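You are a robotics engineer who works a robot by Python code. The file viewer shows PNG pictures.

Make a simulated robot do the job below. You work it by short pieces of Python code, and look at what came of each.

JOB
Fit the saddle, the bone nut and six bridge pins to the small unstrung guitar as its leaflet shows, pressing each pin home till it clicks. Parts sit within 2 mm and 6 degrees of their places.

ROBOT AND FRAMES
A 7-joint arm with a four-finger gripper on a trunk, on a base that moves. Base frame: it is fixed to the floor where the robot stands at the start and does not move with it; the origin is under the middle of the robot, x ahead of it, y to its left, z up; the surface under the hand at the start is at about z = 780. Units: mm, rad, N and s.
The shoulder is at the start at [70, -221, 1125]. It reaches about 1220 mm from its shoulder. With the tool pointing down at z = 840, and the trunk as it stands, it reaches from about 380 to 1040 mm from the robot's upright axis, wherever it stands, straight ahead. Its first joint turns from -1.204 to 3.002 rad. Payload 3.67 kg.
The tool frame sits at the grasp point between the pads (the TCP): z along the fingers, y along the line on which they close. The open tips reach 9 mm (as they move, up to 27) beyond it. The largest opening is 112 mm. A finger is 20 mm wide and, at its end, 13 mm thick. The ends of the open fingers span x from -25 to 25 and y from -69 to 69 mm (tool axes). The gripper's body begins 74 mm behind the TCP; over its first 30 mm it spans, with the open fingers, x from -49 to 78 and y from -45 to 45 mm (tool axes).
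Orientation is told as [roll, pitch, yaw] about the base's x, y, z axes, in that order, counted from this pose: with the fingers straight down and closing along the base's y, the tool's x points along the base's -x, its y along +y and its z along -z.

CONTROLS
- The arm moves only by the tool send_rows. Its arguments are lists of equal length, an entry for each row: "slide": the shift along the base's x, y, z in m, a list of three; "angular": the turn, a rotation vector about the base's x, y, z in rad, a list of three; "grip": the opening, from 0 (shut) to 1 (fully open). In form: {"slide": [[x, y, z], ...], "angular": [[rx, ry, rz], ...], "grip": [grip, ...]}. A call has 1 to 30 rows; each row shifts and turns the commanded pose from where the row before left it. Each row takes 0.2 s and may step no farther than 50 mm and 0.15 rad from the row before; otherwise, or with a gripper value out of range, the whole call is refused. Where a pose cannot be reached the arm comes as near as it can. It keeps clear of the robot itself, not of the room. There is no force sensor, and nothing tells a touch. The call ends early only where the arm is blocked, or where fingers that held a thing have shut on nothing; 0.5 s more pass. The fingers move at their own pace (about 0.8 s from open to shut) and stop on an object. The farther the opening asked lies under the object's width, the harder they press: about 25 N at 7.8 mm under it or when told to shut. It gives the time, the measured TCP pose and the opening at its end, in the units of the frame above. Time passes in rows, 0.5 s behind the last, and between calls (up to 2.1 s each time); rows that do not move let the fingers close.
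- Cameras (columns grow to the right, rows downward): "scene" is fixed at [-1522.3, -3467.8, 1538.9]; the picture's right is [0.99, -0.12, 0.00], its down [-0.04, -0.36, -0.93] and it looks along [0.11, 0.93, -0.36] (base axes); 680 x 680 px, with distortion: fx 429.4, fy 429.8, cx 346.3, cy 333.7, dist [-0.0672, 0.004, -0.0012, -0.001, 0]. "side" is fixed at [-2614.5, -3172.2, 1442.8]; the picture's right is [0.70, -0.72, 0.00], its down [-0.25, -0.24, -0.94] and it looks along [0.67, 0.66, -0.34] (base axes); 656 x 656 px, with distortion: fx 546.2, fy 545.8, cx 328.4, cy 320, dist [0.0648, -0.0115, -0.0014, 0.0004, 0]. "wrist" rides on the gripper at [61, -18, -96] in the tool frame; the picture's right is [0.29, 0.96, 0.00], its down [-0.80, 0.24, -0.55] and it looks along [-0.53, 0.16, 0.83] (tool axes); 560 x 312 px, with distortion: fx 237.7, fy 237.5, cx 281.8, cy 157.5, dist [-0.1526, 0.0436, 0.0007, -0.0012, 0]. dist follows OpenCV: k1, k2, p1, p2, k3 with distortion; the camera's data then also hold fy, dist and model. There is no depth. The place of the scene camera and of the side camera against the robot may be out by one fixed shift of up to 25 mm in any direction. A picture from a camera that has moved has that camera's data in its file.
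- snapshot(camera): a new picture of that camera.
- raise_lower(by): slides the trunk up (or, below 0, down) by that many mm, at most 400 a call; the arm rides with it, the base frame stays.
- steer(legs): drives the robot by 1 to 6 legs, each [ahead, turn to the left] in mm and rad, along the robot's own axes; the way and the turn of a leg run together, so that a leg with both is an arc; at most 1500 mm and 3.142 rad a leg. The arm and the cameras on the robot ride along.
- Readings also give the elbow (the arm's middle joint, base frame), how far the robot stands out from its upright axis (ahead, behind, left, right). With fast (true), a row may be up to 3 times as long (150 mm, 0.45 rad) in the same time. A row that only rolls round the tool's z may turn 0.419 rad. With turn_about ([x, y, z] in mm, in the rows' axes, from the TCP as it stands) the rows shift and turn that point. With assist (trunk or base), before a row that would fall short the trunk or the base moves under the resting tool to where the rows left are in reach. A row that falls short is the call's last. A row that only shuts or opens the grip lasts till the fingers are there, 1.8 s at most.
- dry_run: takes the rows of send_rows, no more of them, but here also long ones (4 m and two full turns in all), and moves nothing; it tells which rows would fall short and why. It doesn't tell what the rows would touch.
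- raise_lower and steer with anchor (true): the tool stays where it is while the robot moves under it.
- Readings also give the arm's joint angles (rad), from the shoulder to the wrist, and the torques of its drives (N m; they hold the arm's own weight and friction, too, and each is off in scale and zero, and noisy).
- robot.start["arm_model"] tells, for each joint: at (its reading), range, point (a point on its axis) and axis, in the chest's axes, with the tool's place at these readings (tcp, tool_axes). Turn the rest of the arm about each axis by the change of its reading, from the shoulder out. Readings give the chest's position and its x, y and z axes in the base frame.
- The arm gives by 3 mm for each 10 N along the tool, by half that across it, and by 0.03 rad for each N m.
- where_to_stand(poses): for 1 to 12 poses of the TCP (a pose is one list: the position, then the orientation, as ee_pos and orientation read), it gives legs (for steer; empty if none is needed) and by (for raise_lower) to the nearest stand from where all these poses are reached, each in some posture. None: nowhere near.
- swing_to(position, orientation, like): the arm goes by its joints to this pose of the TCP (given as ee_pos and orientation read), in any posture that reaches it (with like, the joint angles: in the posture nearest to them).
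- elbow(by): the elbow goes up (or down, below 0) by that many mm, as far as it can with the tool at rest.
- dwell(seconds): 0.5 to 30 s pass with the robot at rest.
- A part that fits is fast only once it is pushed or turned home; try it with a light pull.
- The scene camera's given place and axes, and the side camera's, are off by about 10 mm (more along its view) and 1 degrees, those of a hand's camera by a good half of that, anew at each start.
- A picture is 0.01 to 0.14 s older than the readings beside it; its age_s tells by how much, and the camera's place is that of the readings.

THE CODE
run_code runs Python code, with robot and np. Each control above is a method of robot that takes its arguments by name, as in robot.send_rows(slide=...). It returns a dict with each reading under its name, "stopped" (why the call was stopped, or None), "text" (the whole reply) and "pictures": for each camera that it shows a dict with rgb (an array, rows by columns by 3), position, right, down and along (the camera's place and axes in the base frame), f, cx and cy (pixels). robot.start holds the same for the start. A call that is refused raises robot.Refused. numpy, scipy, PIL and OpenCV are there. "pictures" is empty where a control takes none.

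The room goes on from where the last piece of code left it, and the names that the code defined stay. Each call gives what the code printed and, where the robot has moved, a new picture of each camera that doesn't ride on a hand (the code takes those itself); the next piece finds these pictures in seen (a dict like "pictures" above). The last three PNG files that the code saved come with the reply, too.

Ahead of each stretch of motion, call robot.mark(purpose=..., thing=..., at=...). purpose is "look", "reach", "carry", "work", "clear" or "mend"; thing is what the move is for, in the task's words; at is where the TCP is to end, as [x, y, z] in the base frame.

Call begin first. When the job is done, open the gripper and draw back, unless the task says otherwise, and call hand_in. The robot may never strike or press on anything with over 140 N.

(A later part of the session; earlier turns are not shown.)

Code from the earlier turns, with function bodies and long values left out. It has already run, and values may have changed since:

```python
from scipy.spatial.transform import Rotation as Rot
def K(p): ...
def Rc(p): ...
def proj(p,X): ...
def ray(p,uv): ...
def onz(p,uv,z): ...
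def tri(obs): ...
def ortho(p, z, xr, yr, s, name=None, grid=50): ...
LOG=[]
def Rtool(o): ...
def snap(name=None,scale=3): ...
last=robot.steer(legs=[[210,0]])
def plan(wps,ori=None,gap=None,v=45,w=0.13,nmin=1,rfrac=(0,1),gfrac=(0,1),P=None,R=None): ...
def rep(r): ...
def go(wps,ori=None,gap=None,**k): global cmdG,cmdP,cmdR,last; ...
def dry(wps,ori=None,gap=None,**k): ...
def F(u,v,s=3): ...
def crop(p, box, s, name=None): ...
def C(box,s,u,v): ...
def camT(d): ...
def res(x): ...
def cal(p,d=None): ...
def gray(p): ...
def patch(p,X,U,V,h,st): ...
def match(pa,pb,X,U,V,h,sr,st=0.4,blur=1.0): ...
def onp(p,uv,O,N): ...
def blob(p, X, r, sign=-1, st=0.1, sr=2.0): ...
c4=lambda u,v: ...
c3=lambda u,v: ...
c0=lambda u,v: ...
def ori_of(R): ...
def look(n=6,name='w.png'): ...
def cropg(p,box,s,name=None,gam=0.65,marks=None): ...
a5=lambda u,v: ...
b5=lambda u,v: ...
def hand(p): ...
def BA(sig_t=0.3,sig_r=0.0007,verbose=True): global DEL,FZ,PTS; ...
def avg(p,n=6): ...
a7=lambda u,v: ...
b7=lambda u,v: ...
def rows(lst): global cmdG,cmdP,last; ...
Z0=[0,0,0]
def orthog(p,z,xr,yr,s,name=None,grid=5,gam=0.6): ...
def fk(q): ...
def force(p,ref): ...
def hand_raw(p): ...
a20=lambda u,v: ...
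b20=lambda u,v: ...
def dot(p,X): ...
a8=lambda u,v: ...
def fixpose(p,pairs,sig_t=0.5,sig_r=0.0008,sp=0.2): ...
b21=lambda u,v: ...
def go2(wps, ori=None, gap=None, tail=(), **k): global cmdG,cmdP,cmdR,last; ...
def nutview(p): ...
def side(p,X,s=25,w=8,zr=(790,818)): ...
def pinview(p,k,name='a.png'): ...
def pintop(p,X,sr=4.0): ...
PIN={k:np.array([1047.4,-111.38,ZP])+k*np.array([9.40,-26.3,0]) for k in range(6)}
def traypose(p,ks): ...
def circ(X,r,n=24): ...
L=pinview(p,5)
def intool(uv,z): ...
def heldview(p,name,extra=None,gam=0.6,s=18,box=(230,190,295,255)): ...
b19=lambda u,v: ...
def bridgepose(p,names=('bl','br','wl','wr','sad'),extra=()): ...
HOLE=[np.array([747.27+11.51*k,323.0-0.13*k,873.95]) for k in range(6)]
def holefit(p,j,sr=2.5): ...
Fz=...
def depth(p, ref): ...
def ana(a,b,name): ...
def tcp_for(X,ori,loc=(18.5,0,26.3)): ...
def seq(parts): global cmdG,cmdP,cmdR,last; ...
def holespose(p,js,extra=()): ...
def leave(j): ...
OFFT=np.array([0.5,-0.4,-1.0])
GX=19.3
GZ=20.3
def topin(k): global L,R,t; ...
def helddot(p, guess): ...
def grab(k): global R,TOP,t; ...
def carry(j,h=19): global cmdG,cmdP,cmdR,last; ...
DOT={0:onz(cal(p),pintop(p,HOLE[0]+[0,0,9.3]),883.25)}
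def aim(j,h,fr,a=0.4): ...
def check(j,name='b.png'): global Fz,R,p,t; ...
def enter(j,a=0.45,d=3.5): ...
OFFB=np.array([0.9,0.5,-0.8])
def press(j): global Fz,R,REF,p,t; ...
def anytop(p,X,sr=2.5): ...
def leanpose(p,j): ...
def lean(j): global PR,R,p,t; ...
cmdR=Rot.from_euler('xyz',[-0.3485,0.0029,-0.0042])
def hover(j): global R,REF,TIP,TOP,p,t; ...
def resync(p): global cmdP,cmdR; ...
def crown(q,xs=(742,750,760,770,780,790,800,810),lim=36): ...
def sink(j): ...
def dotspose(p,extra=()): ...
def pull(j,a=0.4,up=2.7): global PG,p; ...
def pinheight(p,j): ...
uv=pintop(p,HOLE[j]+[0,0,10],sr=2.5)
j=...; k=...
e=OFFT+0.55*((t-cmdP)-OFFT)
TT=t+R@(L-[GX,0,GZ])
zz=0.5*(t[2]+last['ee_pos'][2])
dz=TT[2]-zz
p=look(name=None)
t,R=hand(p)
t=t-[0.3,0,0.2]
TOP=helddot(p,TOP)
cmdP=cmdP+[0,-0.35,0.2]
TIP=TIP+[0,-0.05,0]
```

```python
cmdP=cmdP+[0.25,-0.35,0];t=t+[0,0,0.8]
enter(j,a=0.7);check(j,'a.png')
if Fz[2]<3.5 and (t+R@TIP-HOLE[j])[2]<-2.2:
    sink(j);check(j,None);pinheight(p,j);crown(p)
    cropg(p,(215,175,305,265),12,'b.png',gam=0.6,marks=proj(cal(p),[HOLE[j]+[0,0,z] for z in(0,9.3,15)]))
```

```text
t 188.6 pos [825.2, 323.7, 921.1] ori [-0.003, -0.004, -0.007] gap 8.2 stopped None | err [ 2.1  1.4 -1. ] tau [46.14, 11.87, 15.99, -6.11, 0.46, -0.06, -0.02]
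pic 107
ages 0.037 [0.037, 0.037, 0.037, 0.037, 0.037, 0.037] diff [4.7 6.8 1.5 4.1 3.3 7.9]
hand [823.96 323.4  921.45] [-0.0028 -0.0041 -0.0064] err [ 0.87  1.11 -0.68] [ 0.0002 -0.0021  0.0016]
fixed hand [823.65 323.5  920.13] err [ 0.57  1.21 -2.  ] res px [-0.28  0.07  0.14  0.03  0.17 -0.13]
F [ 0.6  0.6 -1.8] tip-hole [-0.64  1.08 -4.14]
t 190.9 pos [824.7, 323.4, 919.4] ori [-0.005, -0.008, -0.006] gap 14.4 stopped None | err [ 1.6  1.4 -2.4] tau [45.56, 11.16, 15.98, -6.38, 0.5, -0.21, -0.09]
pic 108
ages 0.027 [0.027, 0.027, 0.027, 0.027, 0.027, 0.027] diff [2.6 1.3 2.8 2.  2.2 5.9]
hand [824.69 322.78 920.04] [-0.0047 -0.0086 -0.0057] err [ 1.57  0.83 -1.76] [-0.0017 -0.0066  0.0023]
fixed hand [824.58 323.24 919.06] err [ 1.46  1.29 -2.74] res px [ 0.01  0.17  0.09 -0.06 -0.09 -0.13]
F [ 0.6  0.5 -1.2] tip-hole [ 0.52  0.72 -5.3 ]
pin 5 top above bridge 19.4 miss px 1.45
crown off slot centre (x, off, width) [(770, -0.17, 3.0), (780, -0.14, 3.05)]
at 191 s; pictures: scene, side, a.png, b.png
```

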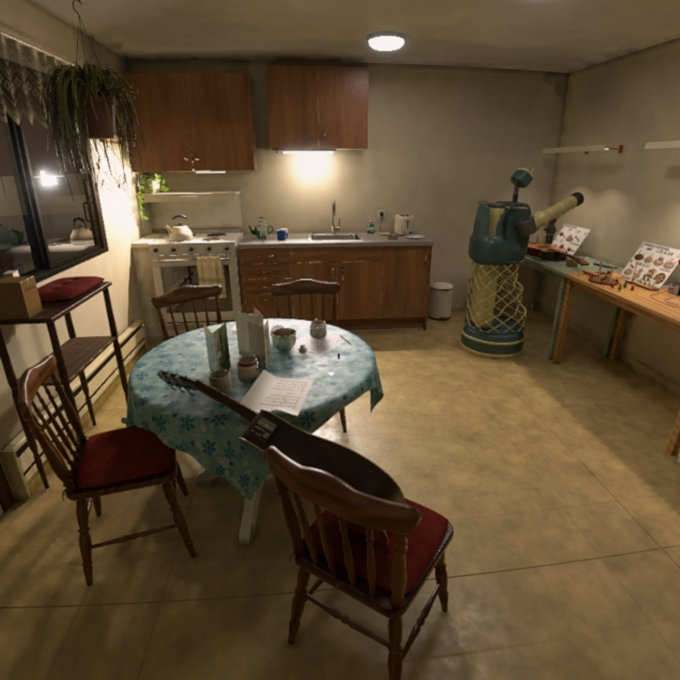

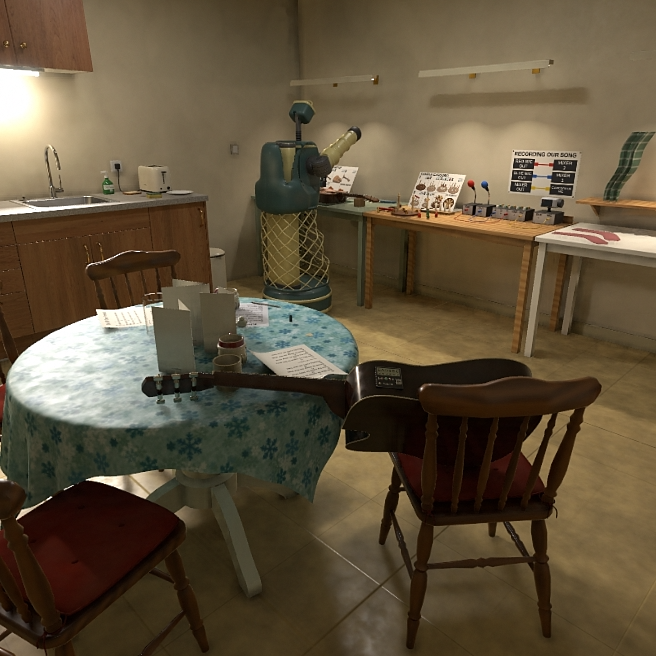

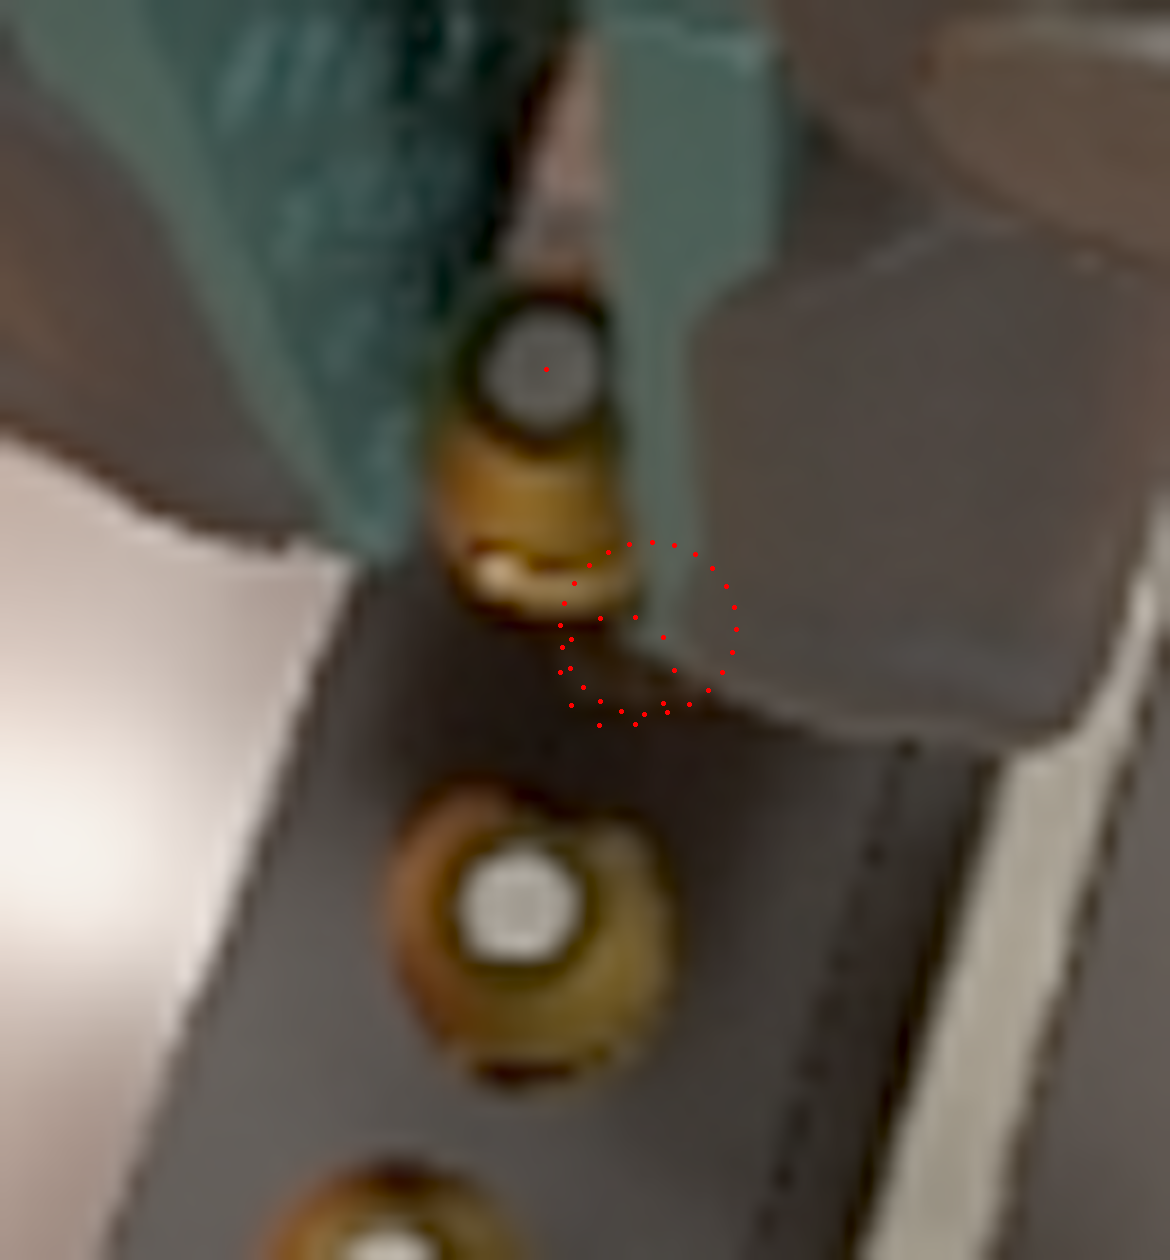

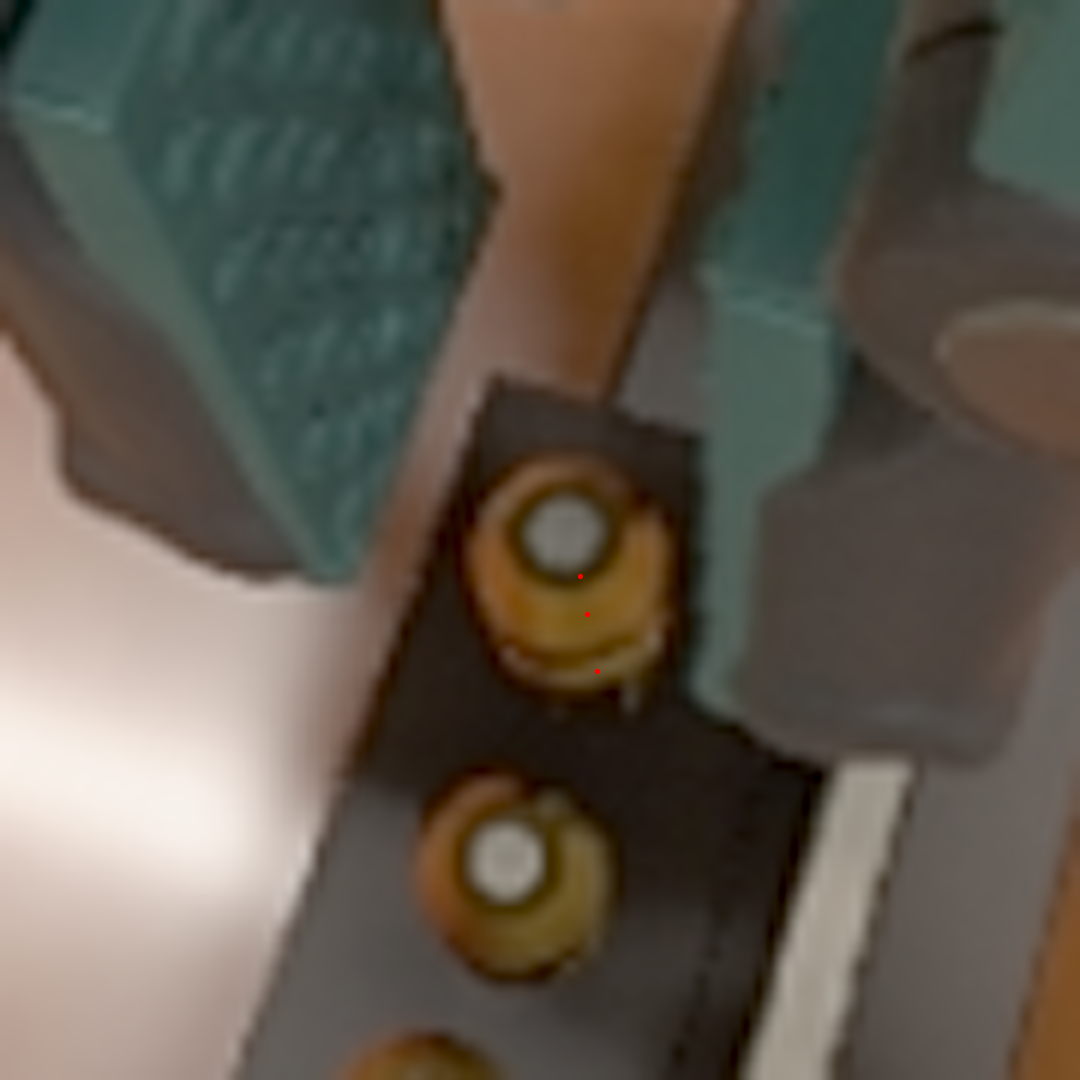

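```python
cmdP=cmdP+[0.1,0.3,-0.3]
REF=p
T=np.array([HOLE[j][0]+19.2,HOLE[j][1]+0.3,0])-OFFB
robot.mark(purpose="work",thing="bridge pin",at=[round(T[0]+1),round(T[1]),910])
seq([([T[0],T[1],cmdP[2]+3.2],None,None,(1,)),(None,None,0,(1,)),([T[0],T[1],901.3],None,0,(.2,.22,.2,.16,.13,.09))])
p=look(name=None);Fz=force(p,REF);t,R=dotspose(p);print('F',np.round(Fz,1));crown(p)
if t[2]<911 and Fz[2]>13: lean(j);crown(p)
```

```text
t 192.9 pos [825.2, 322.5, 909.4] ori [0.001, 0.004, -0.006] gap 0.0 stopped None | err [2.1 0.3 8.1] tau [34.7, 6.03, 7.68, -0.89, 0.33, 0.13, -0.1]
pic 109
ages 0.05 [0.05, 0.05, 0.05, 0.05, 0.05, 0.05] diff [2.8 2.5 1.6 5.4 5.3 2.7]
hand [824.87 322.52 909.81] [ 0.0001  0.0033 -0.0054] err [1.75 0.37 8.51] [0.0031 0.0053 0.0026]
fixed hand [824.36 322.86 909.52] err [1.24 0.71 8.22] res px [-0.04 -0.09  0.07  0.24 -0.01 -0.17]
F [ 0.5 -0.7 20.9]
crown off slot centre (x, off, width) [(770, -0.4, 3.05), (780, -0.41, 3.2)]
t 194.4 pos [823.7, 330.8, 910.1] ori [-0.35, 0.002, -0.006] gap 14.1 stopped None | err [ 0.9  0.3 -0.8] tau [44.63, 14.4, 13.7, -7.09, 0.31, -0.79, -0.14]
pic 110
ages 0.038 [0.038, 0.038, 0.038, 0.038, 0.038, 0.038] diff [2.6 1.7 1.6 2.9 2.9 1.7]
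hand [823.47 330.49 909.59] [-0.3497  0.0019 -0.006 ] err [ 0.63 -0.05 -1.33] [0.0003 0.0039 0.002 ]
fixed hand [823.17 331.68 909.22] err [ 0.33  1.14 -1.71] res px [ 0.02  0.06  0.06 -0.06]
pin 5 top above bridge 9.8 miss px 0.69
tips-hole [-1.05  0.61 11.06]
crown off slot centre (x, off, width) [(770, -0.3, 2.85), (780, -0.26, 2.8)]
at 194 s; pictures: scene, side, a.png
```

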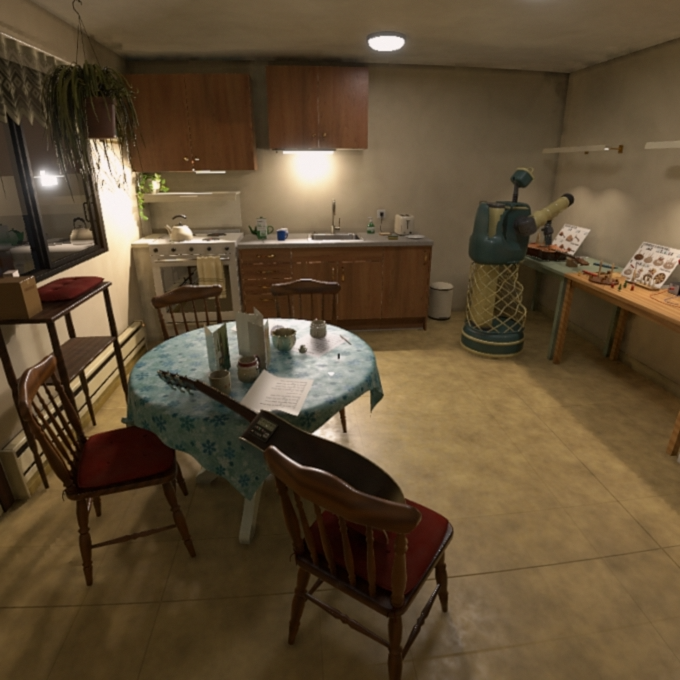

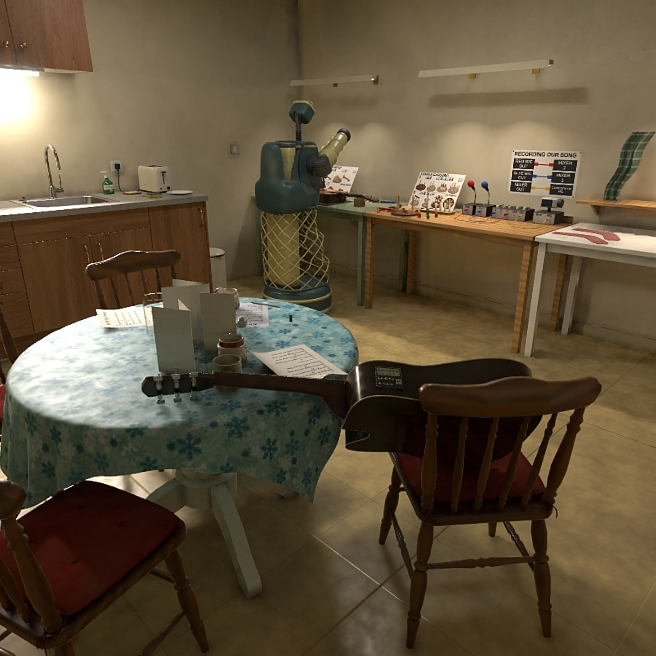

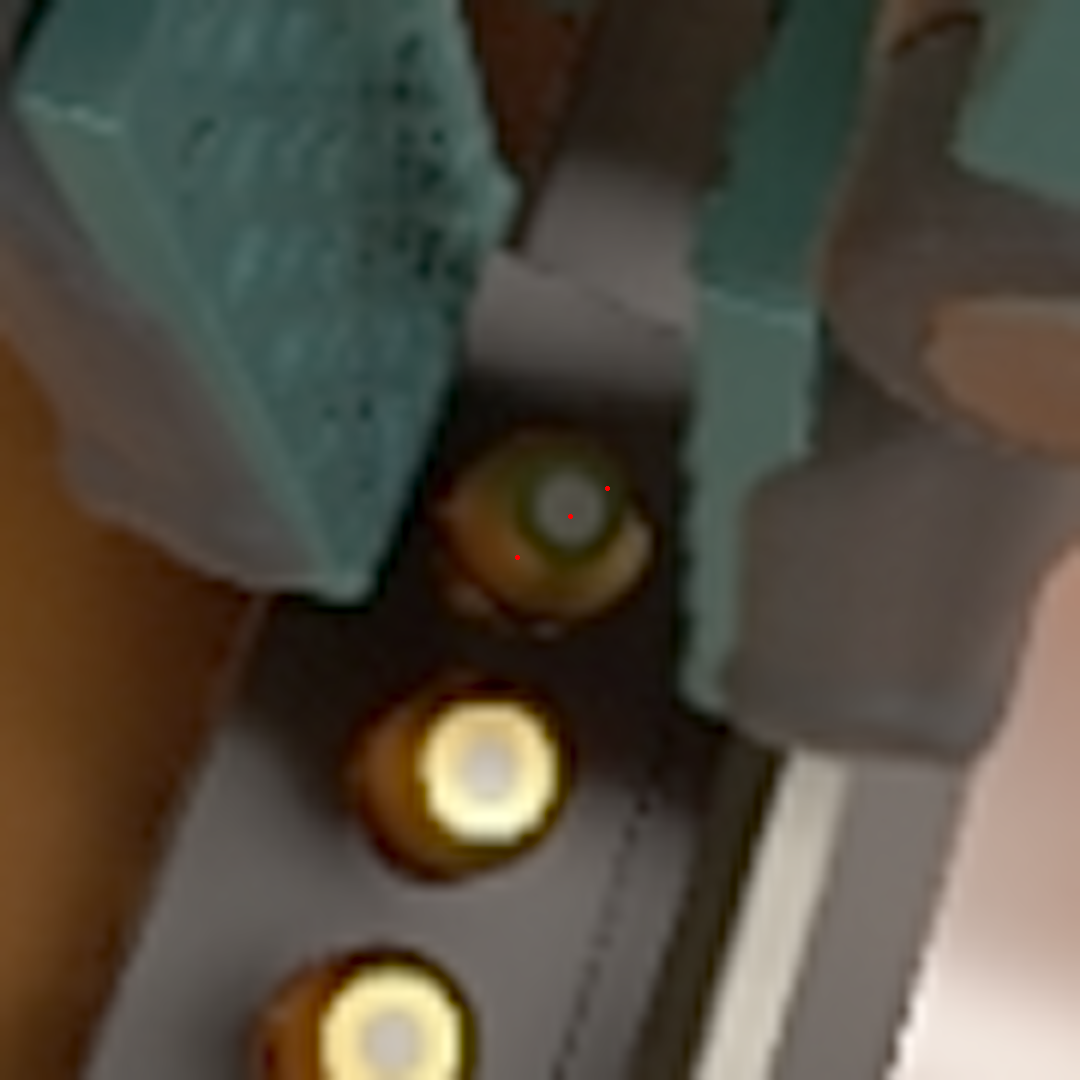

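```python
pull(j,up=2.6)
```

```text
t 195.9 pos [824.3, 331.0, 904.4] ori [-0.351, -0.004, -0.005] gap 8.5 stopped None | err [1.1 0.4 0.3] tau [42.12, 13.13, 11.14, -7.08, 0.16, -0.4, -0.13]
pic 111
ages 0.027 [0.027, 0.027, 0.027, 0.027, 0.027, 0.027] diff [1.2 1.3 1.7 1.5 1.5 2.3]
hand [823.55 331.16 904.09] [-0.3507 -0.0035 -0.0053] err [ 0.32  0.51 -0.04] [-0.0007 -0.0015  0.0027]
F [-1.7 -0.2  5.4]
t 196.6 pos [824.0, 331.9, 906.6] ori [-0.351, -0.004, -0.007] gap 6.8 stopped None | err [ 0.8  1.3 -0.1] tau [43.83, 15.28, 12.47, -6.56, 0.58, -0.81, -0.07]
pic 112
ages 0.045 [0.045, 0.045, 0.045, 0.045, 0.045, 0.045] diff [3.2 4.1 7.5 3.6 3.8 6. ]
hand [823.6  331.45 906.39] [-0.3509 -0.005  -0.0061] err [ 0.37  0.8  -0.34] [-0.0009 -0.003   0.0019]
F [0.1 1.4 1.5] dF [ 1.8  1.6 -3.9]
at 197 s; pictures: scene, side, a.png, b.png
```

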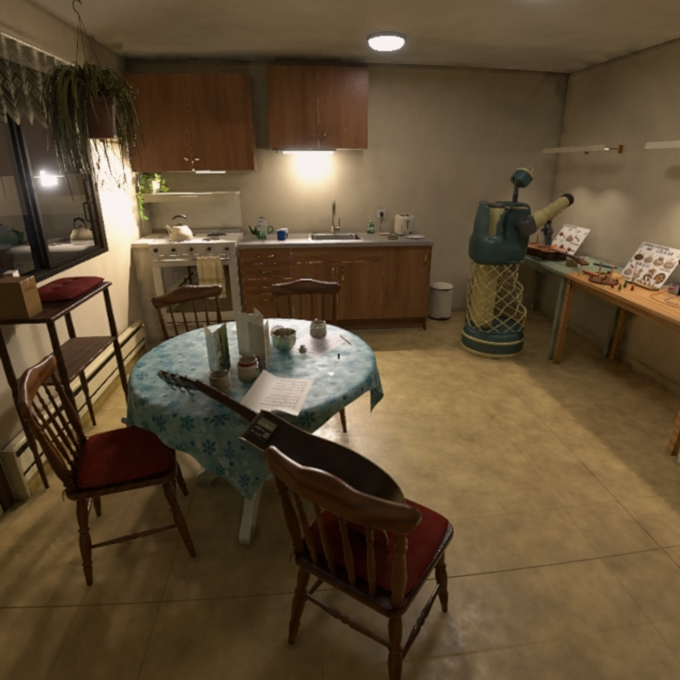

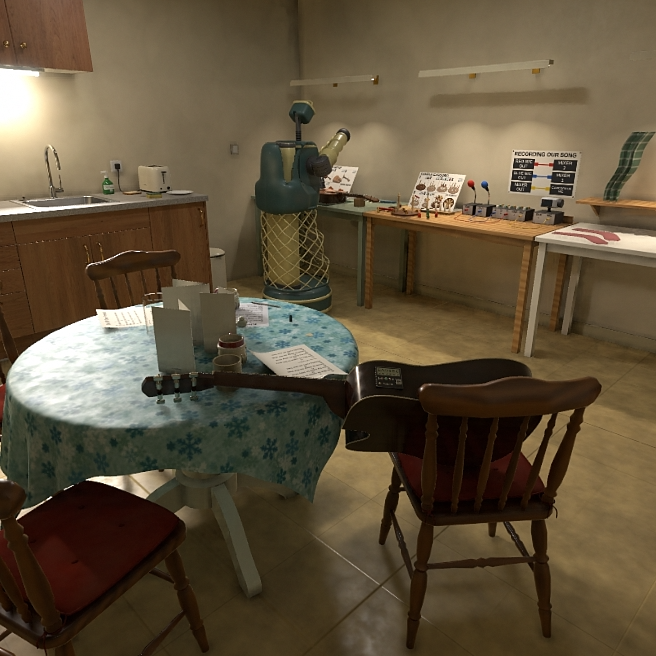

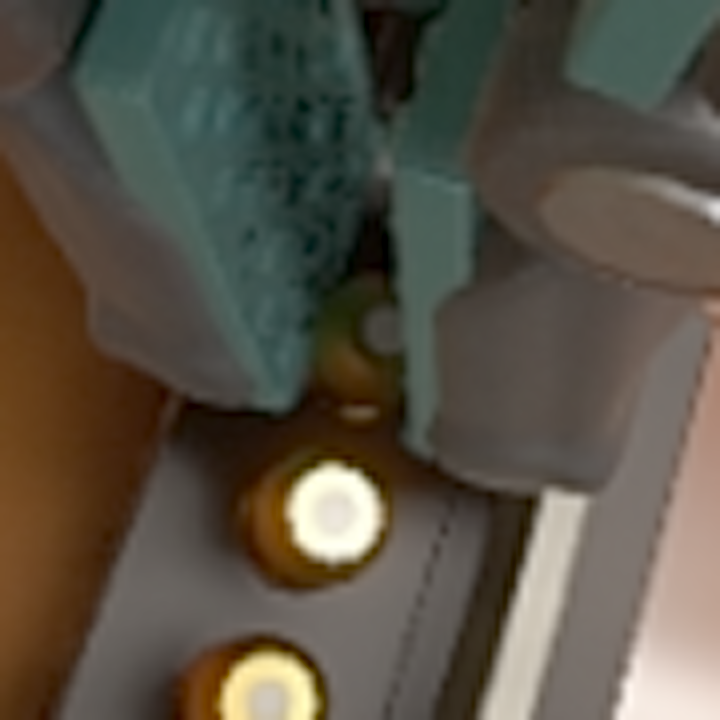

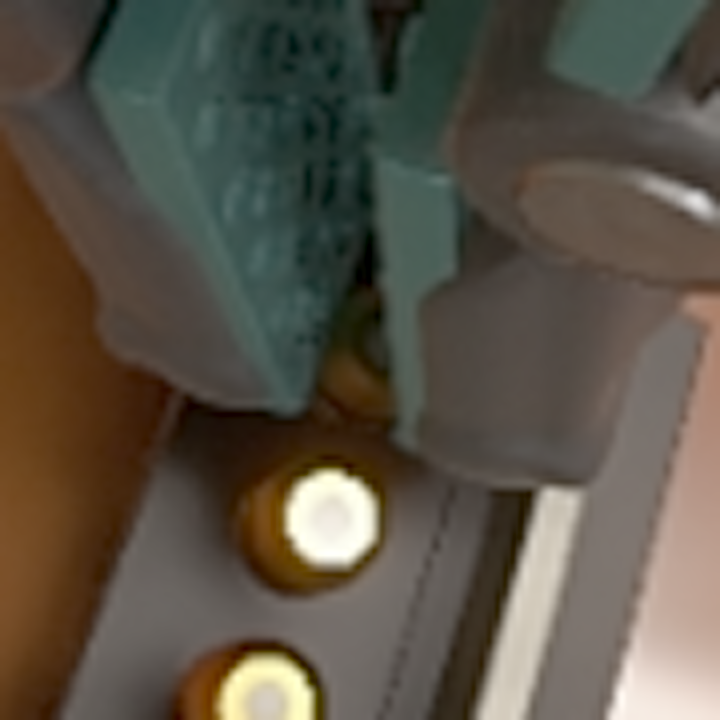

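```python
TE=np.array([792,378,948.]);OE=[-0.65,-0.002,-0.008]
R1=Rot.from_euler('xyz',OE)
d=robot.dry_run(slide=[((TE-cmdP)/1000).tolist()],angular=[(R1*cmdR.inv()).as_rotvec().tolist()],grip=[1]);print(d['text'][-400:])
```

```text
would fall short: row 1 (row 1: the arm would meet the robot's body; short by 23.0 mm and 0.105 rad; no clear posture reaches the last pose from here; it does with the tool turned by [0.367, 0.297, -0.227] rad about the base axes; with assist the robot looks for a place from which the rows are in reach)
at 197 s; pictures: scene, side
```

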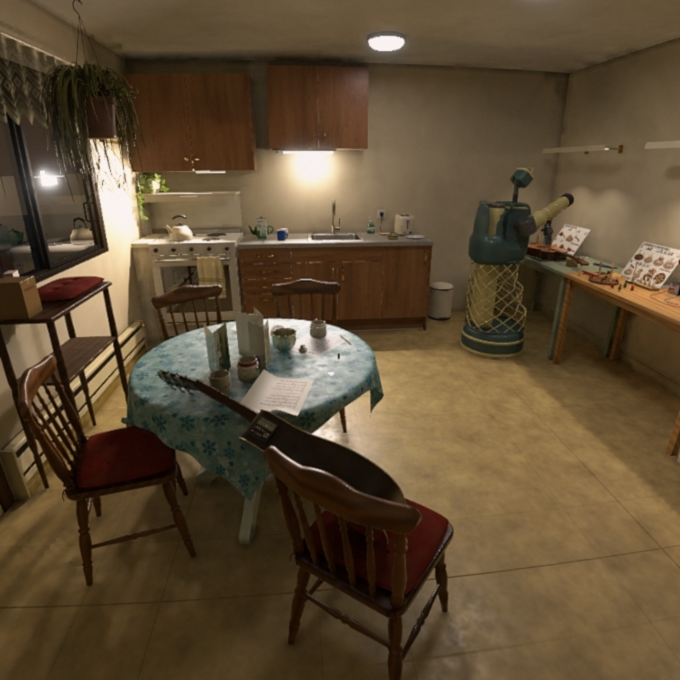

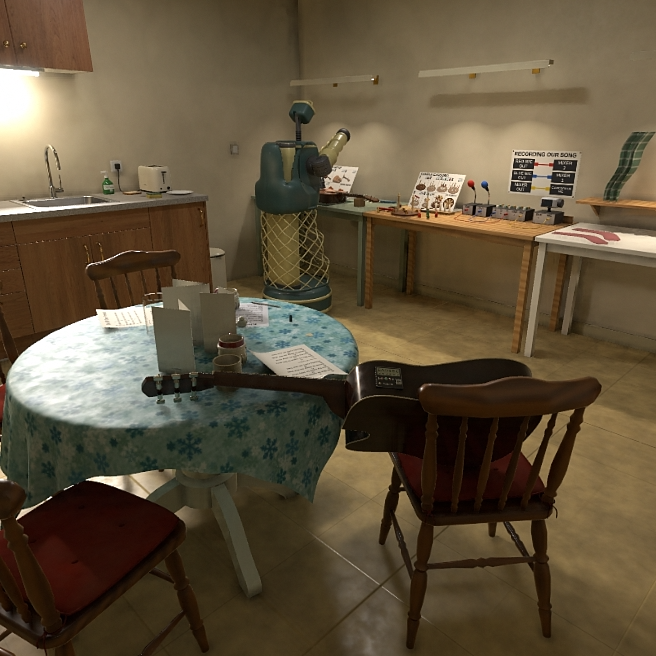

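```python
robot.mark(purpose="clear",thing="bridge pin",at=[812,334,935])
rows([(Z0,18),([0,1,4],None),([0,2,9],None),([-5,1,9],60),([-6,0,6],60)])
p=look(name=None);p.pop('hfix',None)
t,R=fixpose(p,[(DOT[k],anytop(p,DOT[k])) for k in (2,3,4)],sig_t=0.7,sig_r=0.001,sp=0.25)
for kk in range(6): pinheight(p,kk)
crown(p,lim=-10);PA=p
cropg(p,(180,130,325,312),7,'a.png',gam=0.7,marks=proj(cal(p),[HOLE[k]+[0,0,9.3] for k in range(6)]))
```

```text
t 198.2 pos [812.7, 336.0, 933.4] ori [-0.35, -0.006, -0.005] gap 60.5 stopped None | err [ 0.5  1.4 -1.3] tau [43.11, 16.43, 13.32, -7.83, 0.51, -0.79, -0.14]
pic 113
ages 0.034 [0.034, 0.034, 0.034, 0.034, 0.034, 0.034] diff [1.5 1.6 2.4 2.6 1.5 2.2]
hand [812.11 335.87 933.92] [-0.3492 -0.0061 -0.005 ] err [-0.12  1.23 -0.8 ] [ 0.0008 -0.0041  0.003 ]
fixed hand [813.04 336.54 933.84] err [ 0.81  1.89 -0.89] res px [-0.38  0.52  0.33 -1.08  0.09  0.65]
pin 0 top above bridge 7.1 miss px 1.81
pin 1 top above bridge 9.4 miss px 1.18
pin 2 top above bridge 8.4 miss px 0.28
pin 3 top above bridge 11.0 miss px 0.86
pin 4 top above bridge 8.9 miss px 0.8
pin 5 top above bridge 8.3 miss px 1.51
crown off slot centre (x, off, width) [(760, -0.16, 2.85), (770, -0.2, 2.75), (780, -0.14, 2.85), (790, -0.05, 2.9), (800, 0.12, 2.9), (810, 0.43, 2.7)]
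at 198 s; pictures: scene, side, a.png
```

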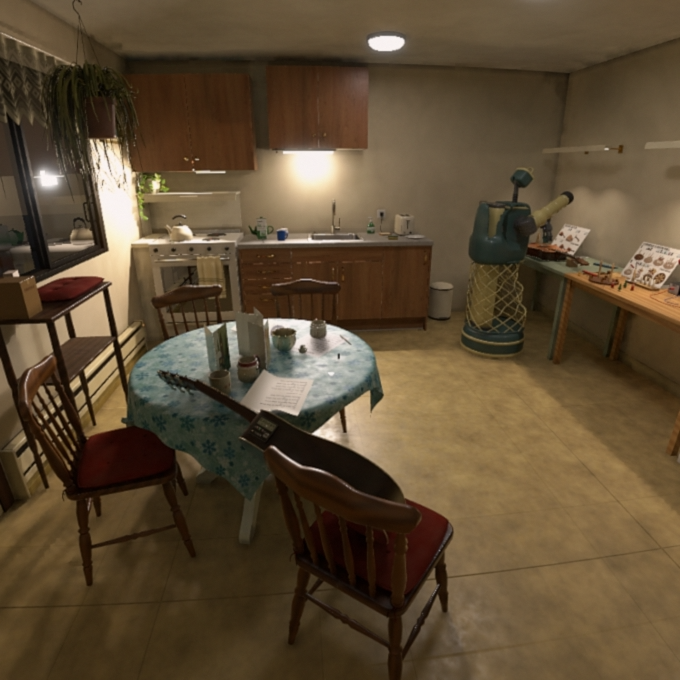

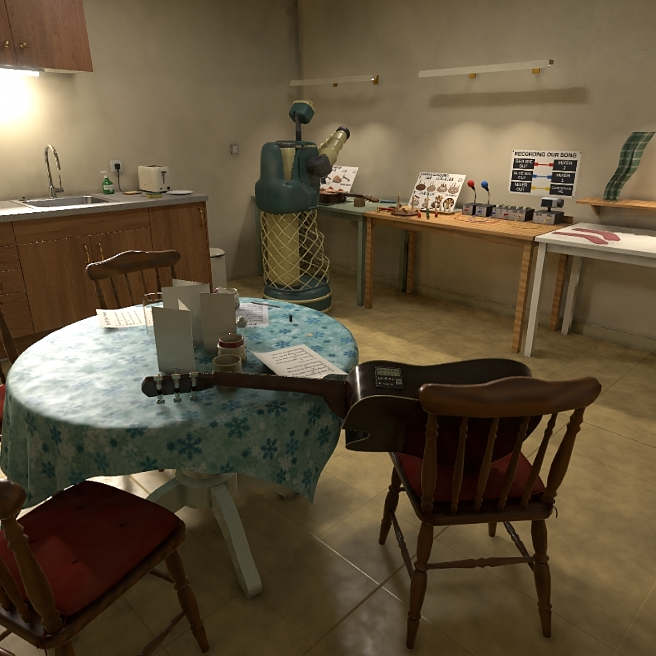

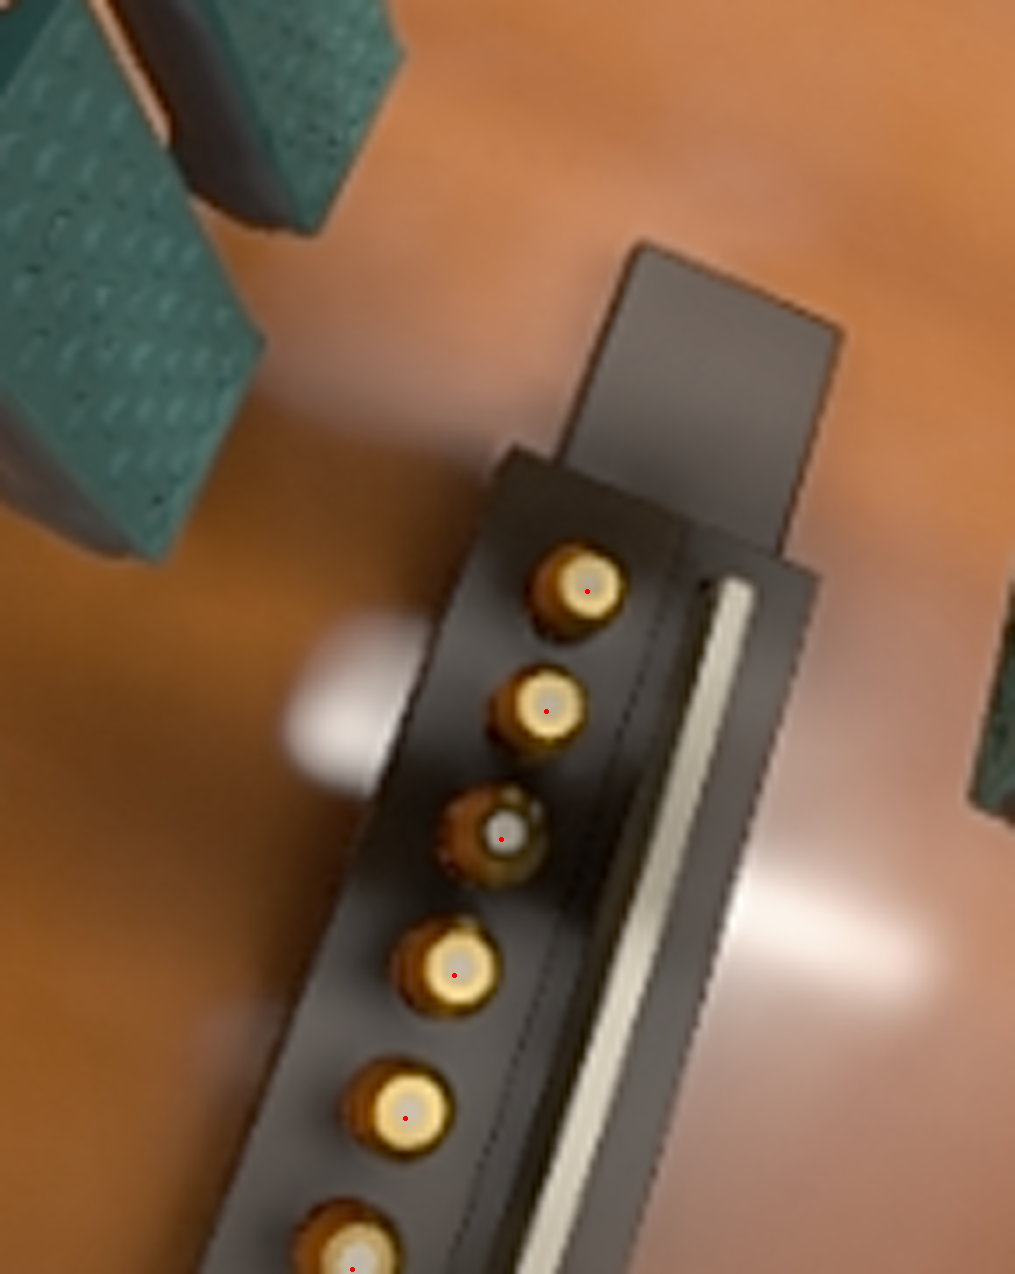

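```python
TE=np.array([810,262,945.]);OE=[0.35,-0.002,-0.008]
R1=Rot.from_euler('xyz',OE)
d=robot.dry_run(slide=[((TE-cmdP)/1000).tolist()],angular=[(R1*cmdR.inv()).as_rotvec().tolist()],grip=[1]);print(d['text'][-200:])
if 'would fall short: row' not in d['text']:
    robot.mark(purpose="clear",thing="guitar",at=TE.tolist())
    seq([(TE,OE,112,(.1,.19,.21,.21,.19,.1))])
    p=look(name=None);PB=p
    uv=proj(cal(p),[HOLE[k]+[0,0,9.3] for k in range(6)]);print(uv)
    crop(p,(0,0,560,312),2,'w.png')
    m=np.array([559,311])-uv.mean(0);x0=int(m[0]-60);y0=int(min(m[1]-65,312-130))
    cropg(p,(x0,y0,x0+130,y0+130),9,'a.png',gam=0.6,marks=uv)
```

```text
every row is in reach
t 199.9 pos [812.5, 262.8, 945.5] ori [0.352, -0.007, -0.008] gap 111.8 stopped None | err [2.5 0.8 0.5] tau [45.39, 6.28, 17.97, -4.89, 0.57, 0.43, -0.02]
pic 114
ages 0.022 [0.022, 0.022, 0.022, 0.022, 0.022, 0.022] diff [1.7 5.1 1.1 1.5 1.2 5.2]
hand [812.   262.71 945.74] [ 0.3517 -0.0068 -0.0075] err [2.   0.71 0.74] [ 0.0017 -0.0048  0.0005]
[[364.3878504   18.55888253]
 [357.33753876  35.68729085]
 [350.55389358  52.08541976]
 [344.02937772  67.76867661]
 [337.76689874  82.73570632]
 [331.77144844  96.98404976]]
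at 200 s; pictures: scene, side, w.png, a.png
```

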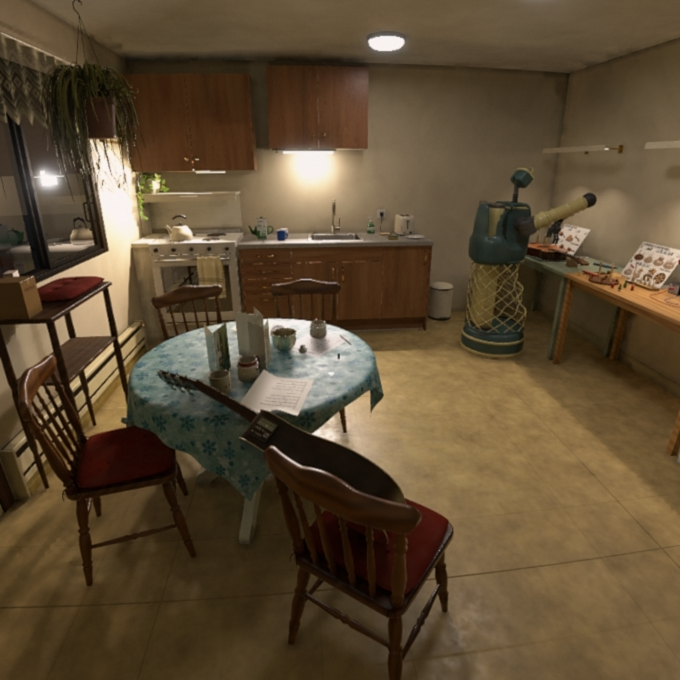

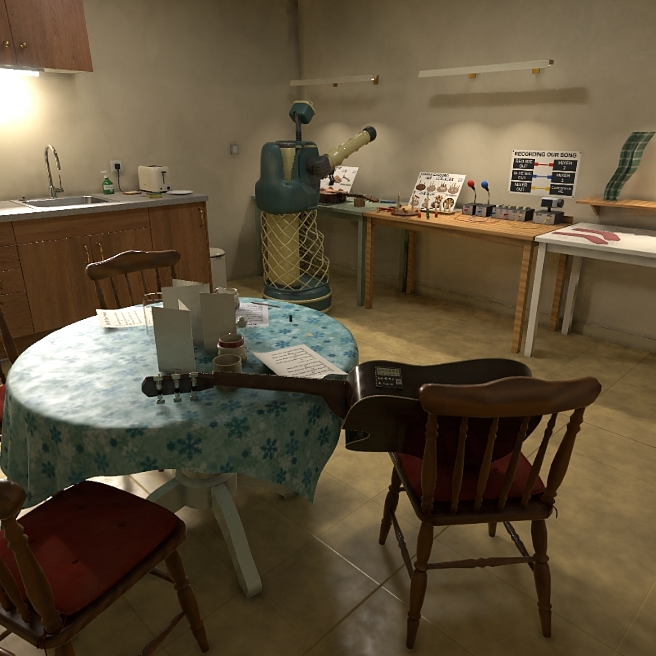

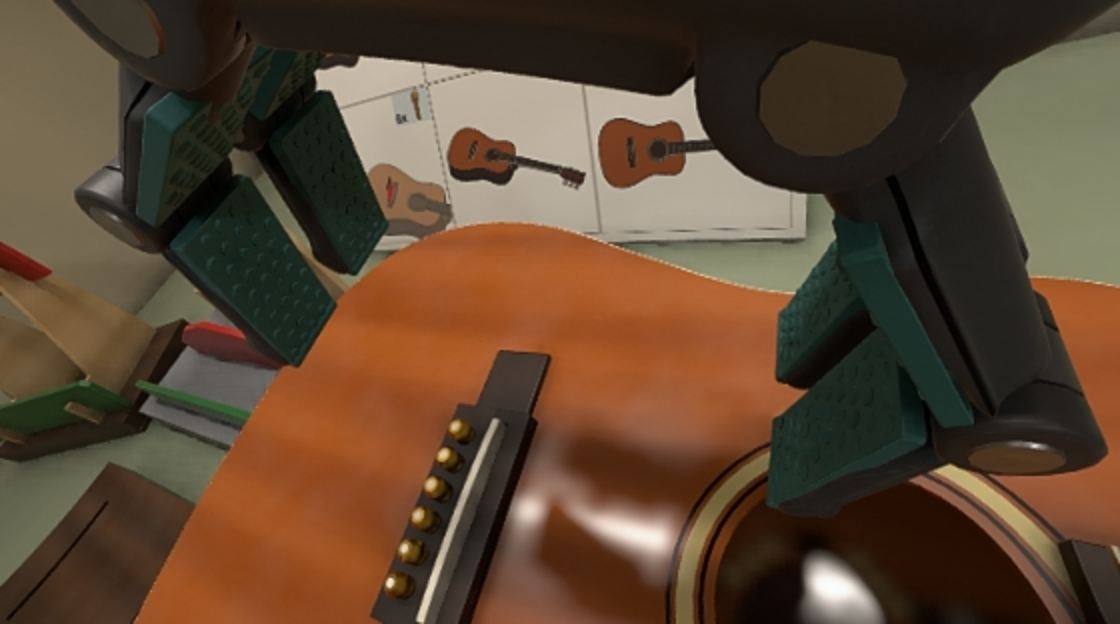

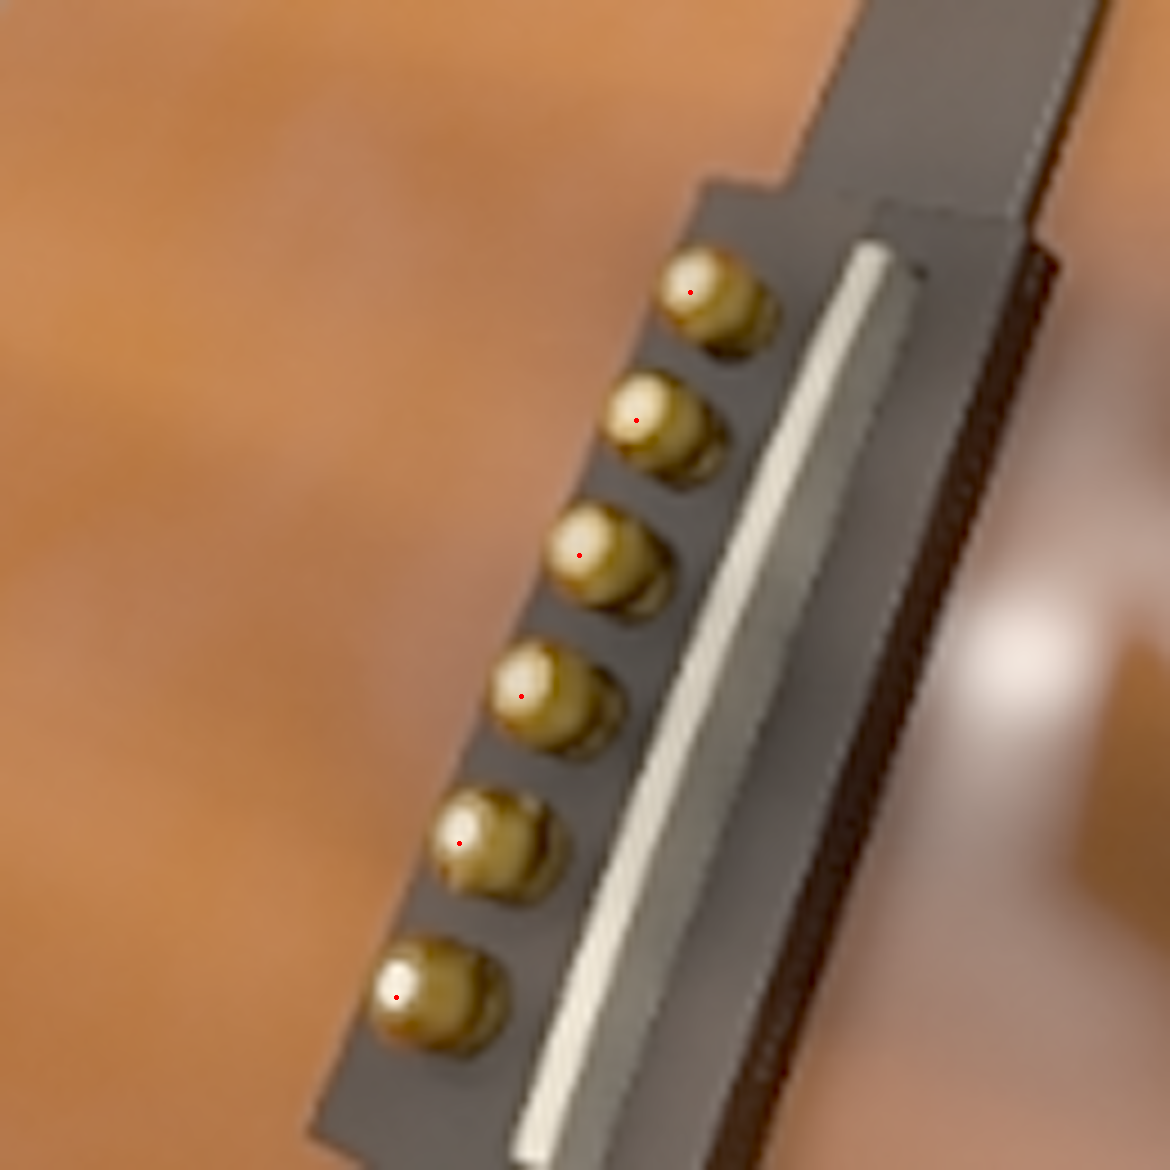

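```python
for q in (PA,PB):
    q.pop('hfix',None)
    ks=[k for k in range(6) if proj(cal(q),HOLE[k]+[0,0,9.3])[1]>10 and not(q is PA and k==3)]
    fixpose(q,[(HOLE[k]+[0,0,9.3],blob(q,HOLE[k]+[0,0,9.3],2.6,1,sr=2.5)) for k in ks],sig_t=0.7,sig_r=0.001,sp=0.25)
    crown(q,lim=-10)
TE=np.array([785,-190,985.])
robot.mark(purpose="clear",thing="guitar",at=TE.tolist())
go([[805,170,985],TE],[0,0,-0.008],112)
p=look(name=None);PN=p
crop(p,(0,0,560,312),2,'w.png')
orthog(p,880,(735,810),(-245,-185),14,'a.png')
orthog(LOG[29],880,(735,810),(-245,-185),14,'b.png')
```

```text
fixed hand [812.4  336.55 933.89] err [ 0.17  1.91 -0.83] res px [ 0.03  0.06  0.09 -0.11 -0.02  0.22 -0.07 -0.14]
crown off slot centre (x, off, width) [(760, -0.16, 2.85), (770, -0.17, 2.7), (780, -0.14, 2.85), (790, -0.07, 2.85), (800, 0.17, 2.9), (810, 0.48, 2.7)]
fixed hand [811.04 262.41 945.66] err [1.04 0.41 0.66] res px [ 0.19  0.06  0.08  0.02 -0.09 -0.18 -0.03  0.   -0.03  0.01 -0.14  0.  ]
crown off slot centre (x, off, width) [(750, -0.62, 2.85), (760, -0.19, 3.0), (770, 0.08, 2.8), (780, 0.09, 3.1), (790, -0.02, 2.95), (800, -0.28, 2.8), (810, -0.85, 2.95)]
t 202.9 pos [786.5, -191.2, 984.6] ori [0.005, -0.009, -0.002] gap 111.8 stopped None | err [ 1.5 -1.2 -0.4] tau [35.06, -10.89, 16.01, -2.79, 0.47, -0.19, -0.04]
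pic 115
ages 0.032 [0.032, 0.032, 0.032, 0.032, 0.032, 0.032] diff [3.4 1.2 2.1 1.6 2.1 1.8]
hand [ 785.95 -190.87  984.65] [ 0.0044 -0.008  -0.0018] err [ 0.95 -0.87 -0.35] [ 0.0044 -0.008   0.0062]
at 203 s; pictures: scene, side, w.png, a.png, b.png
```

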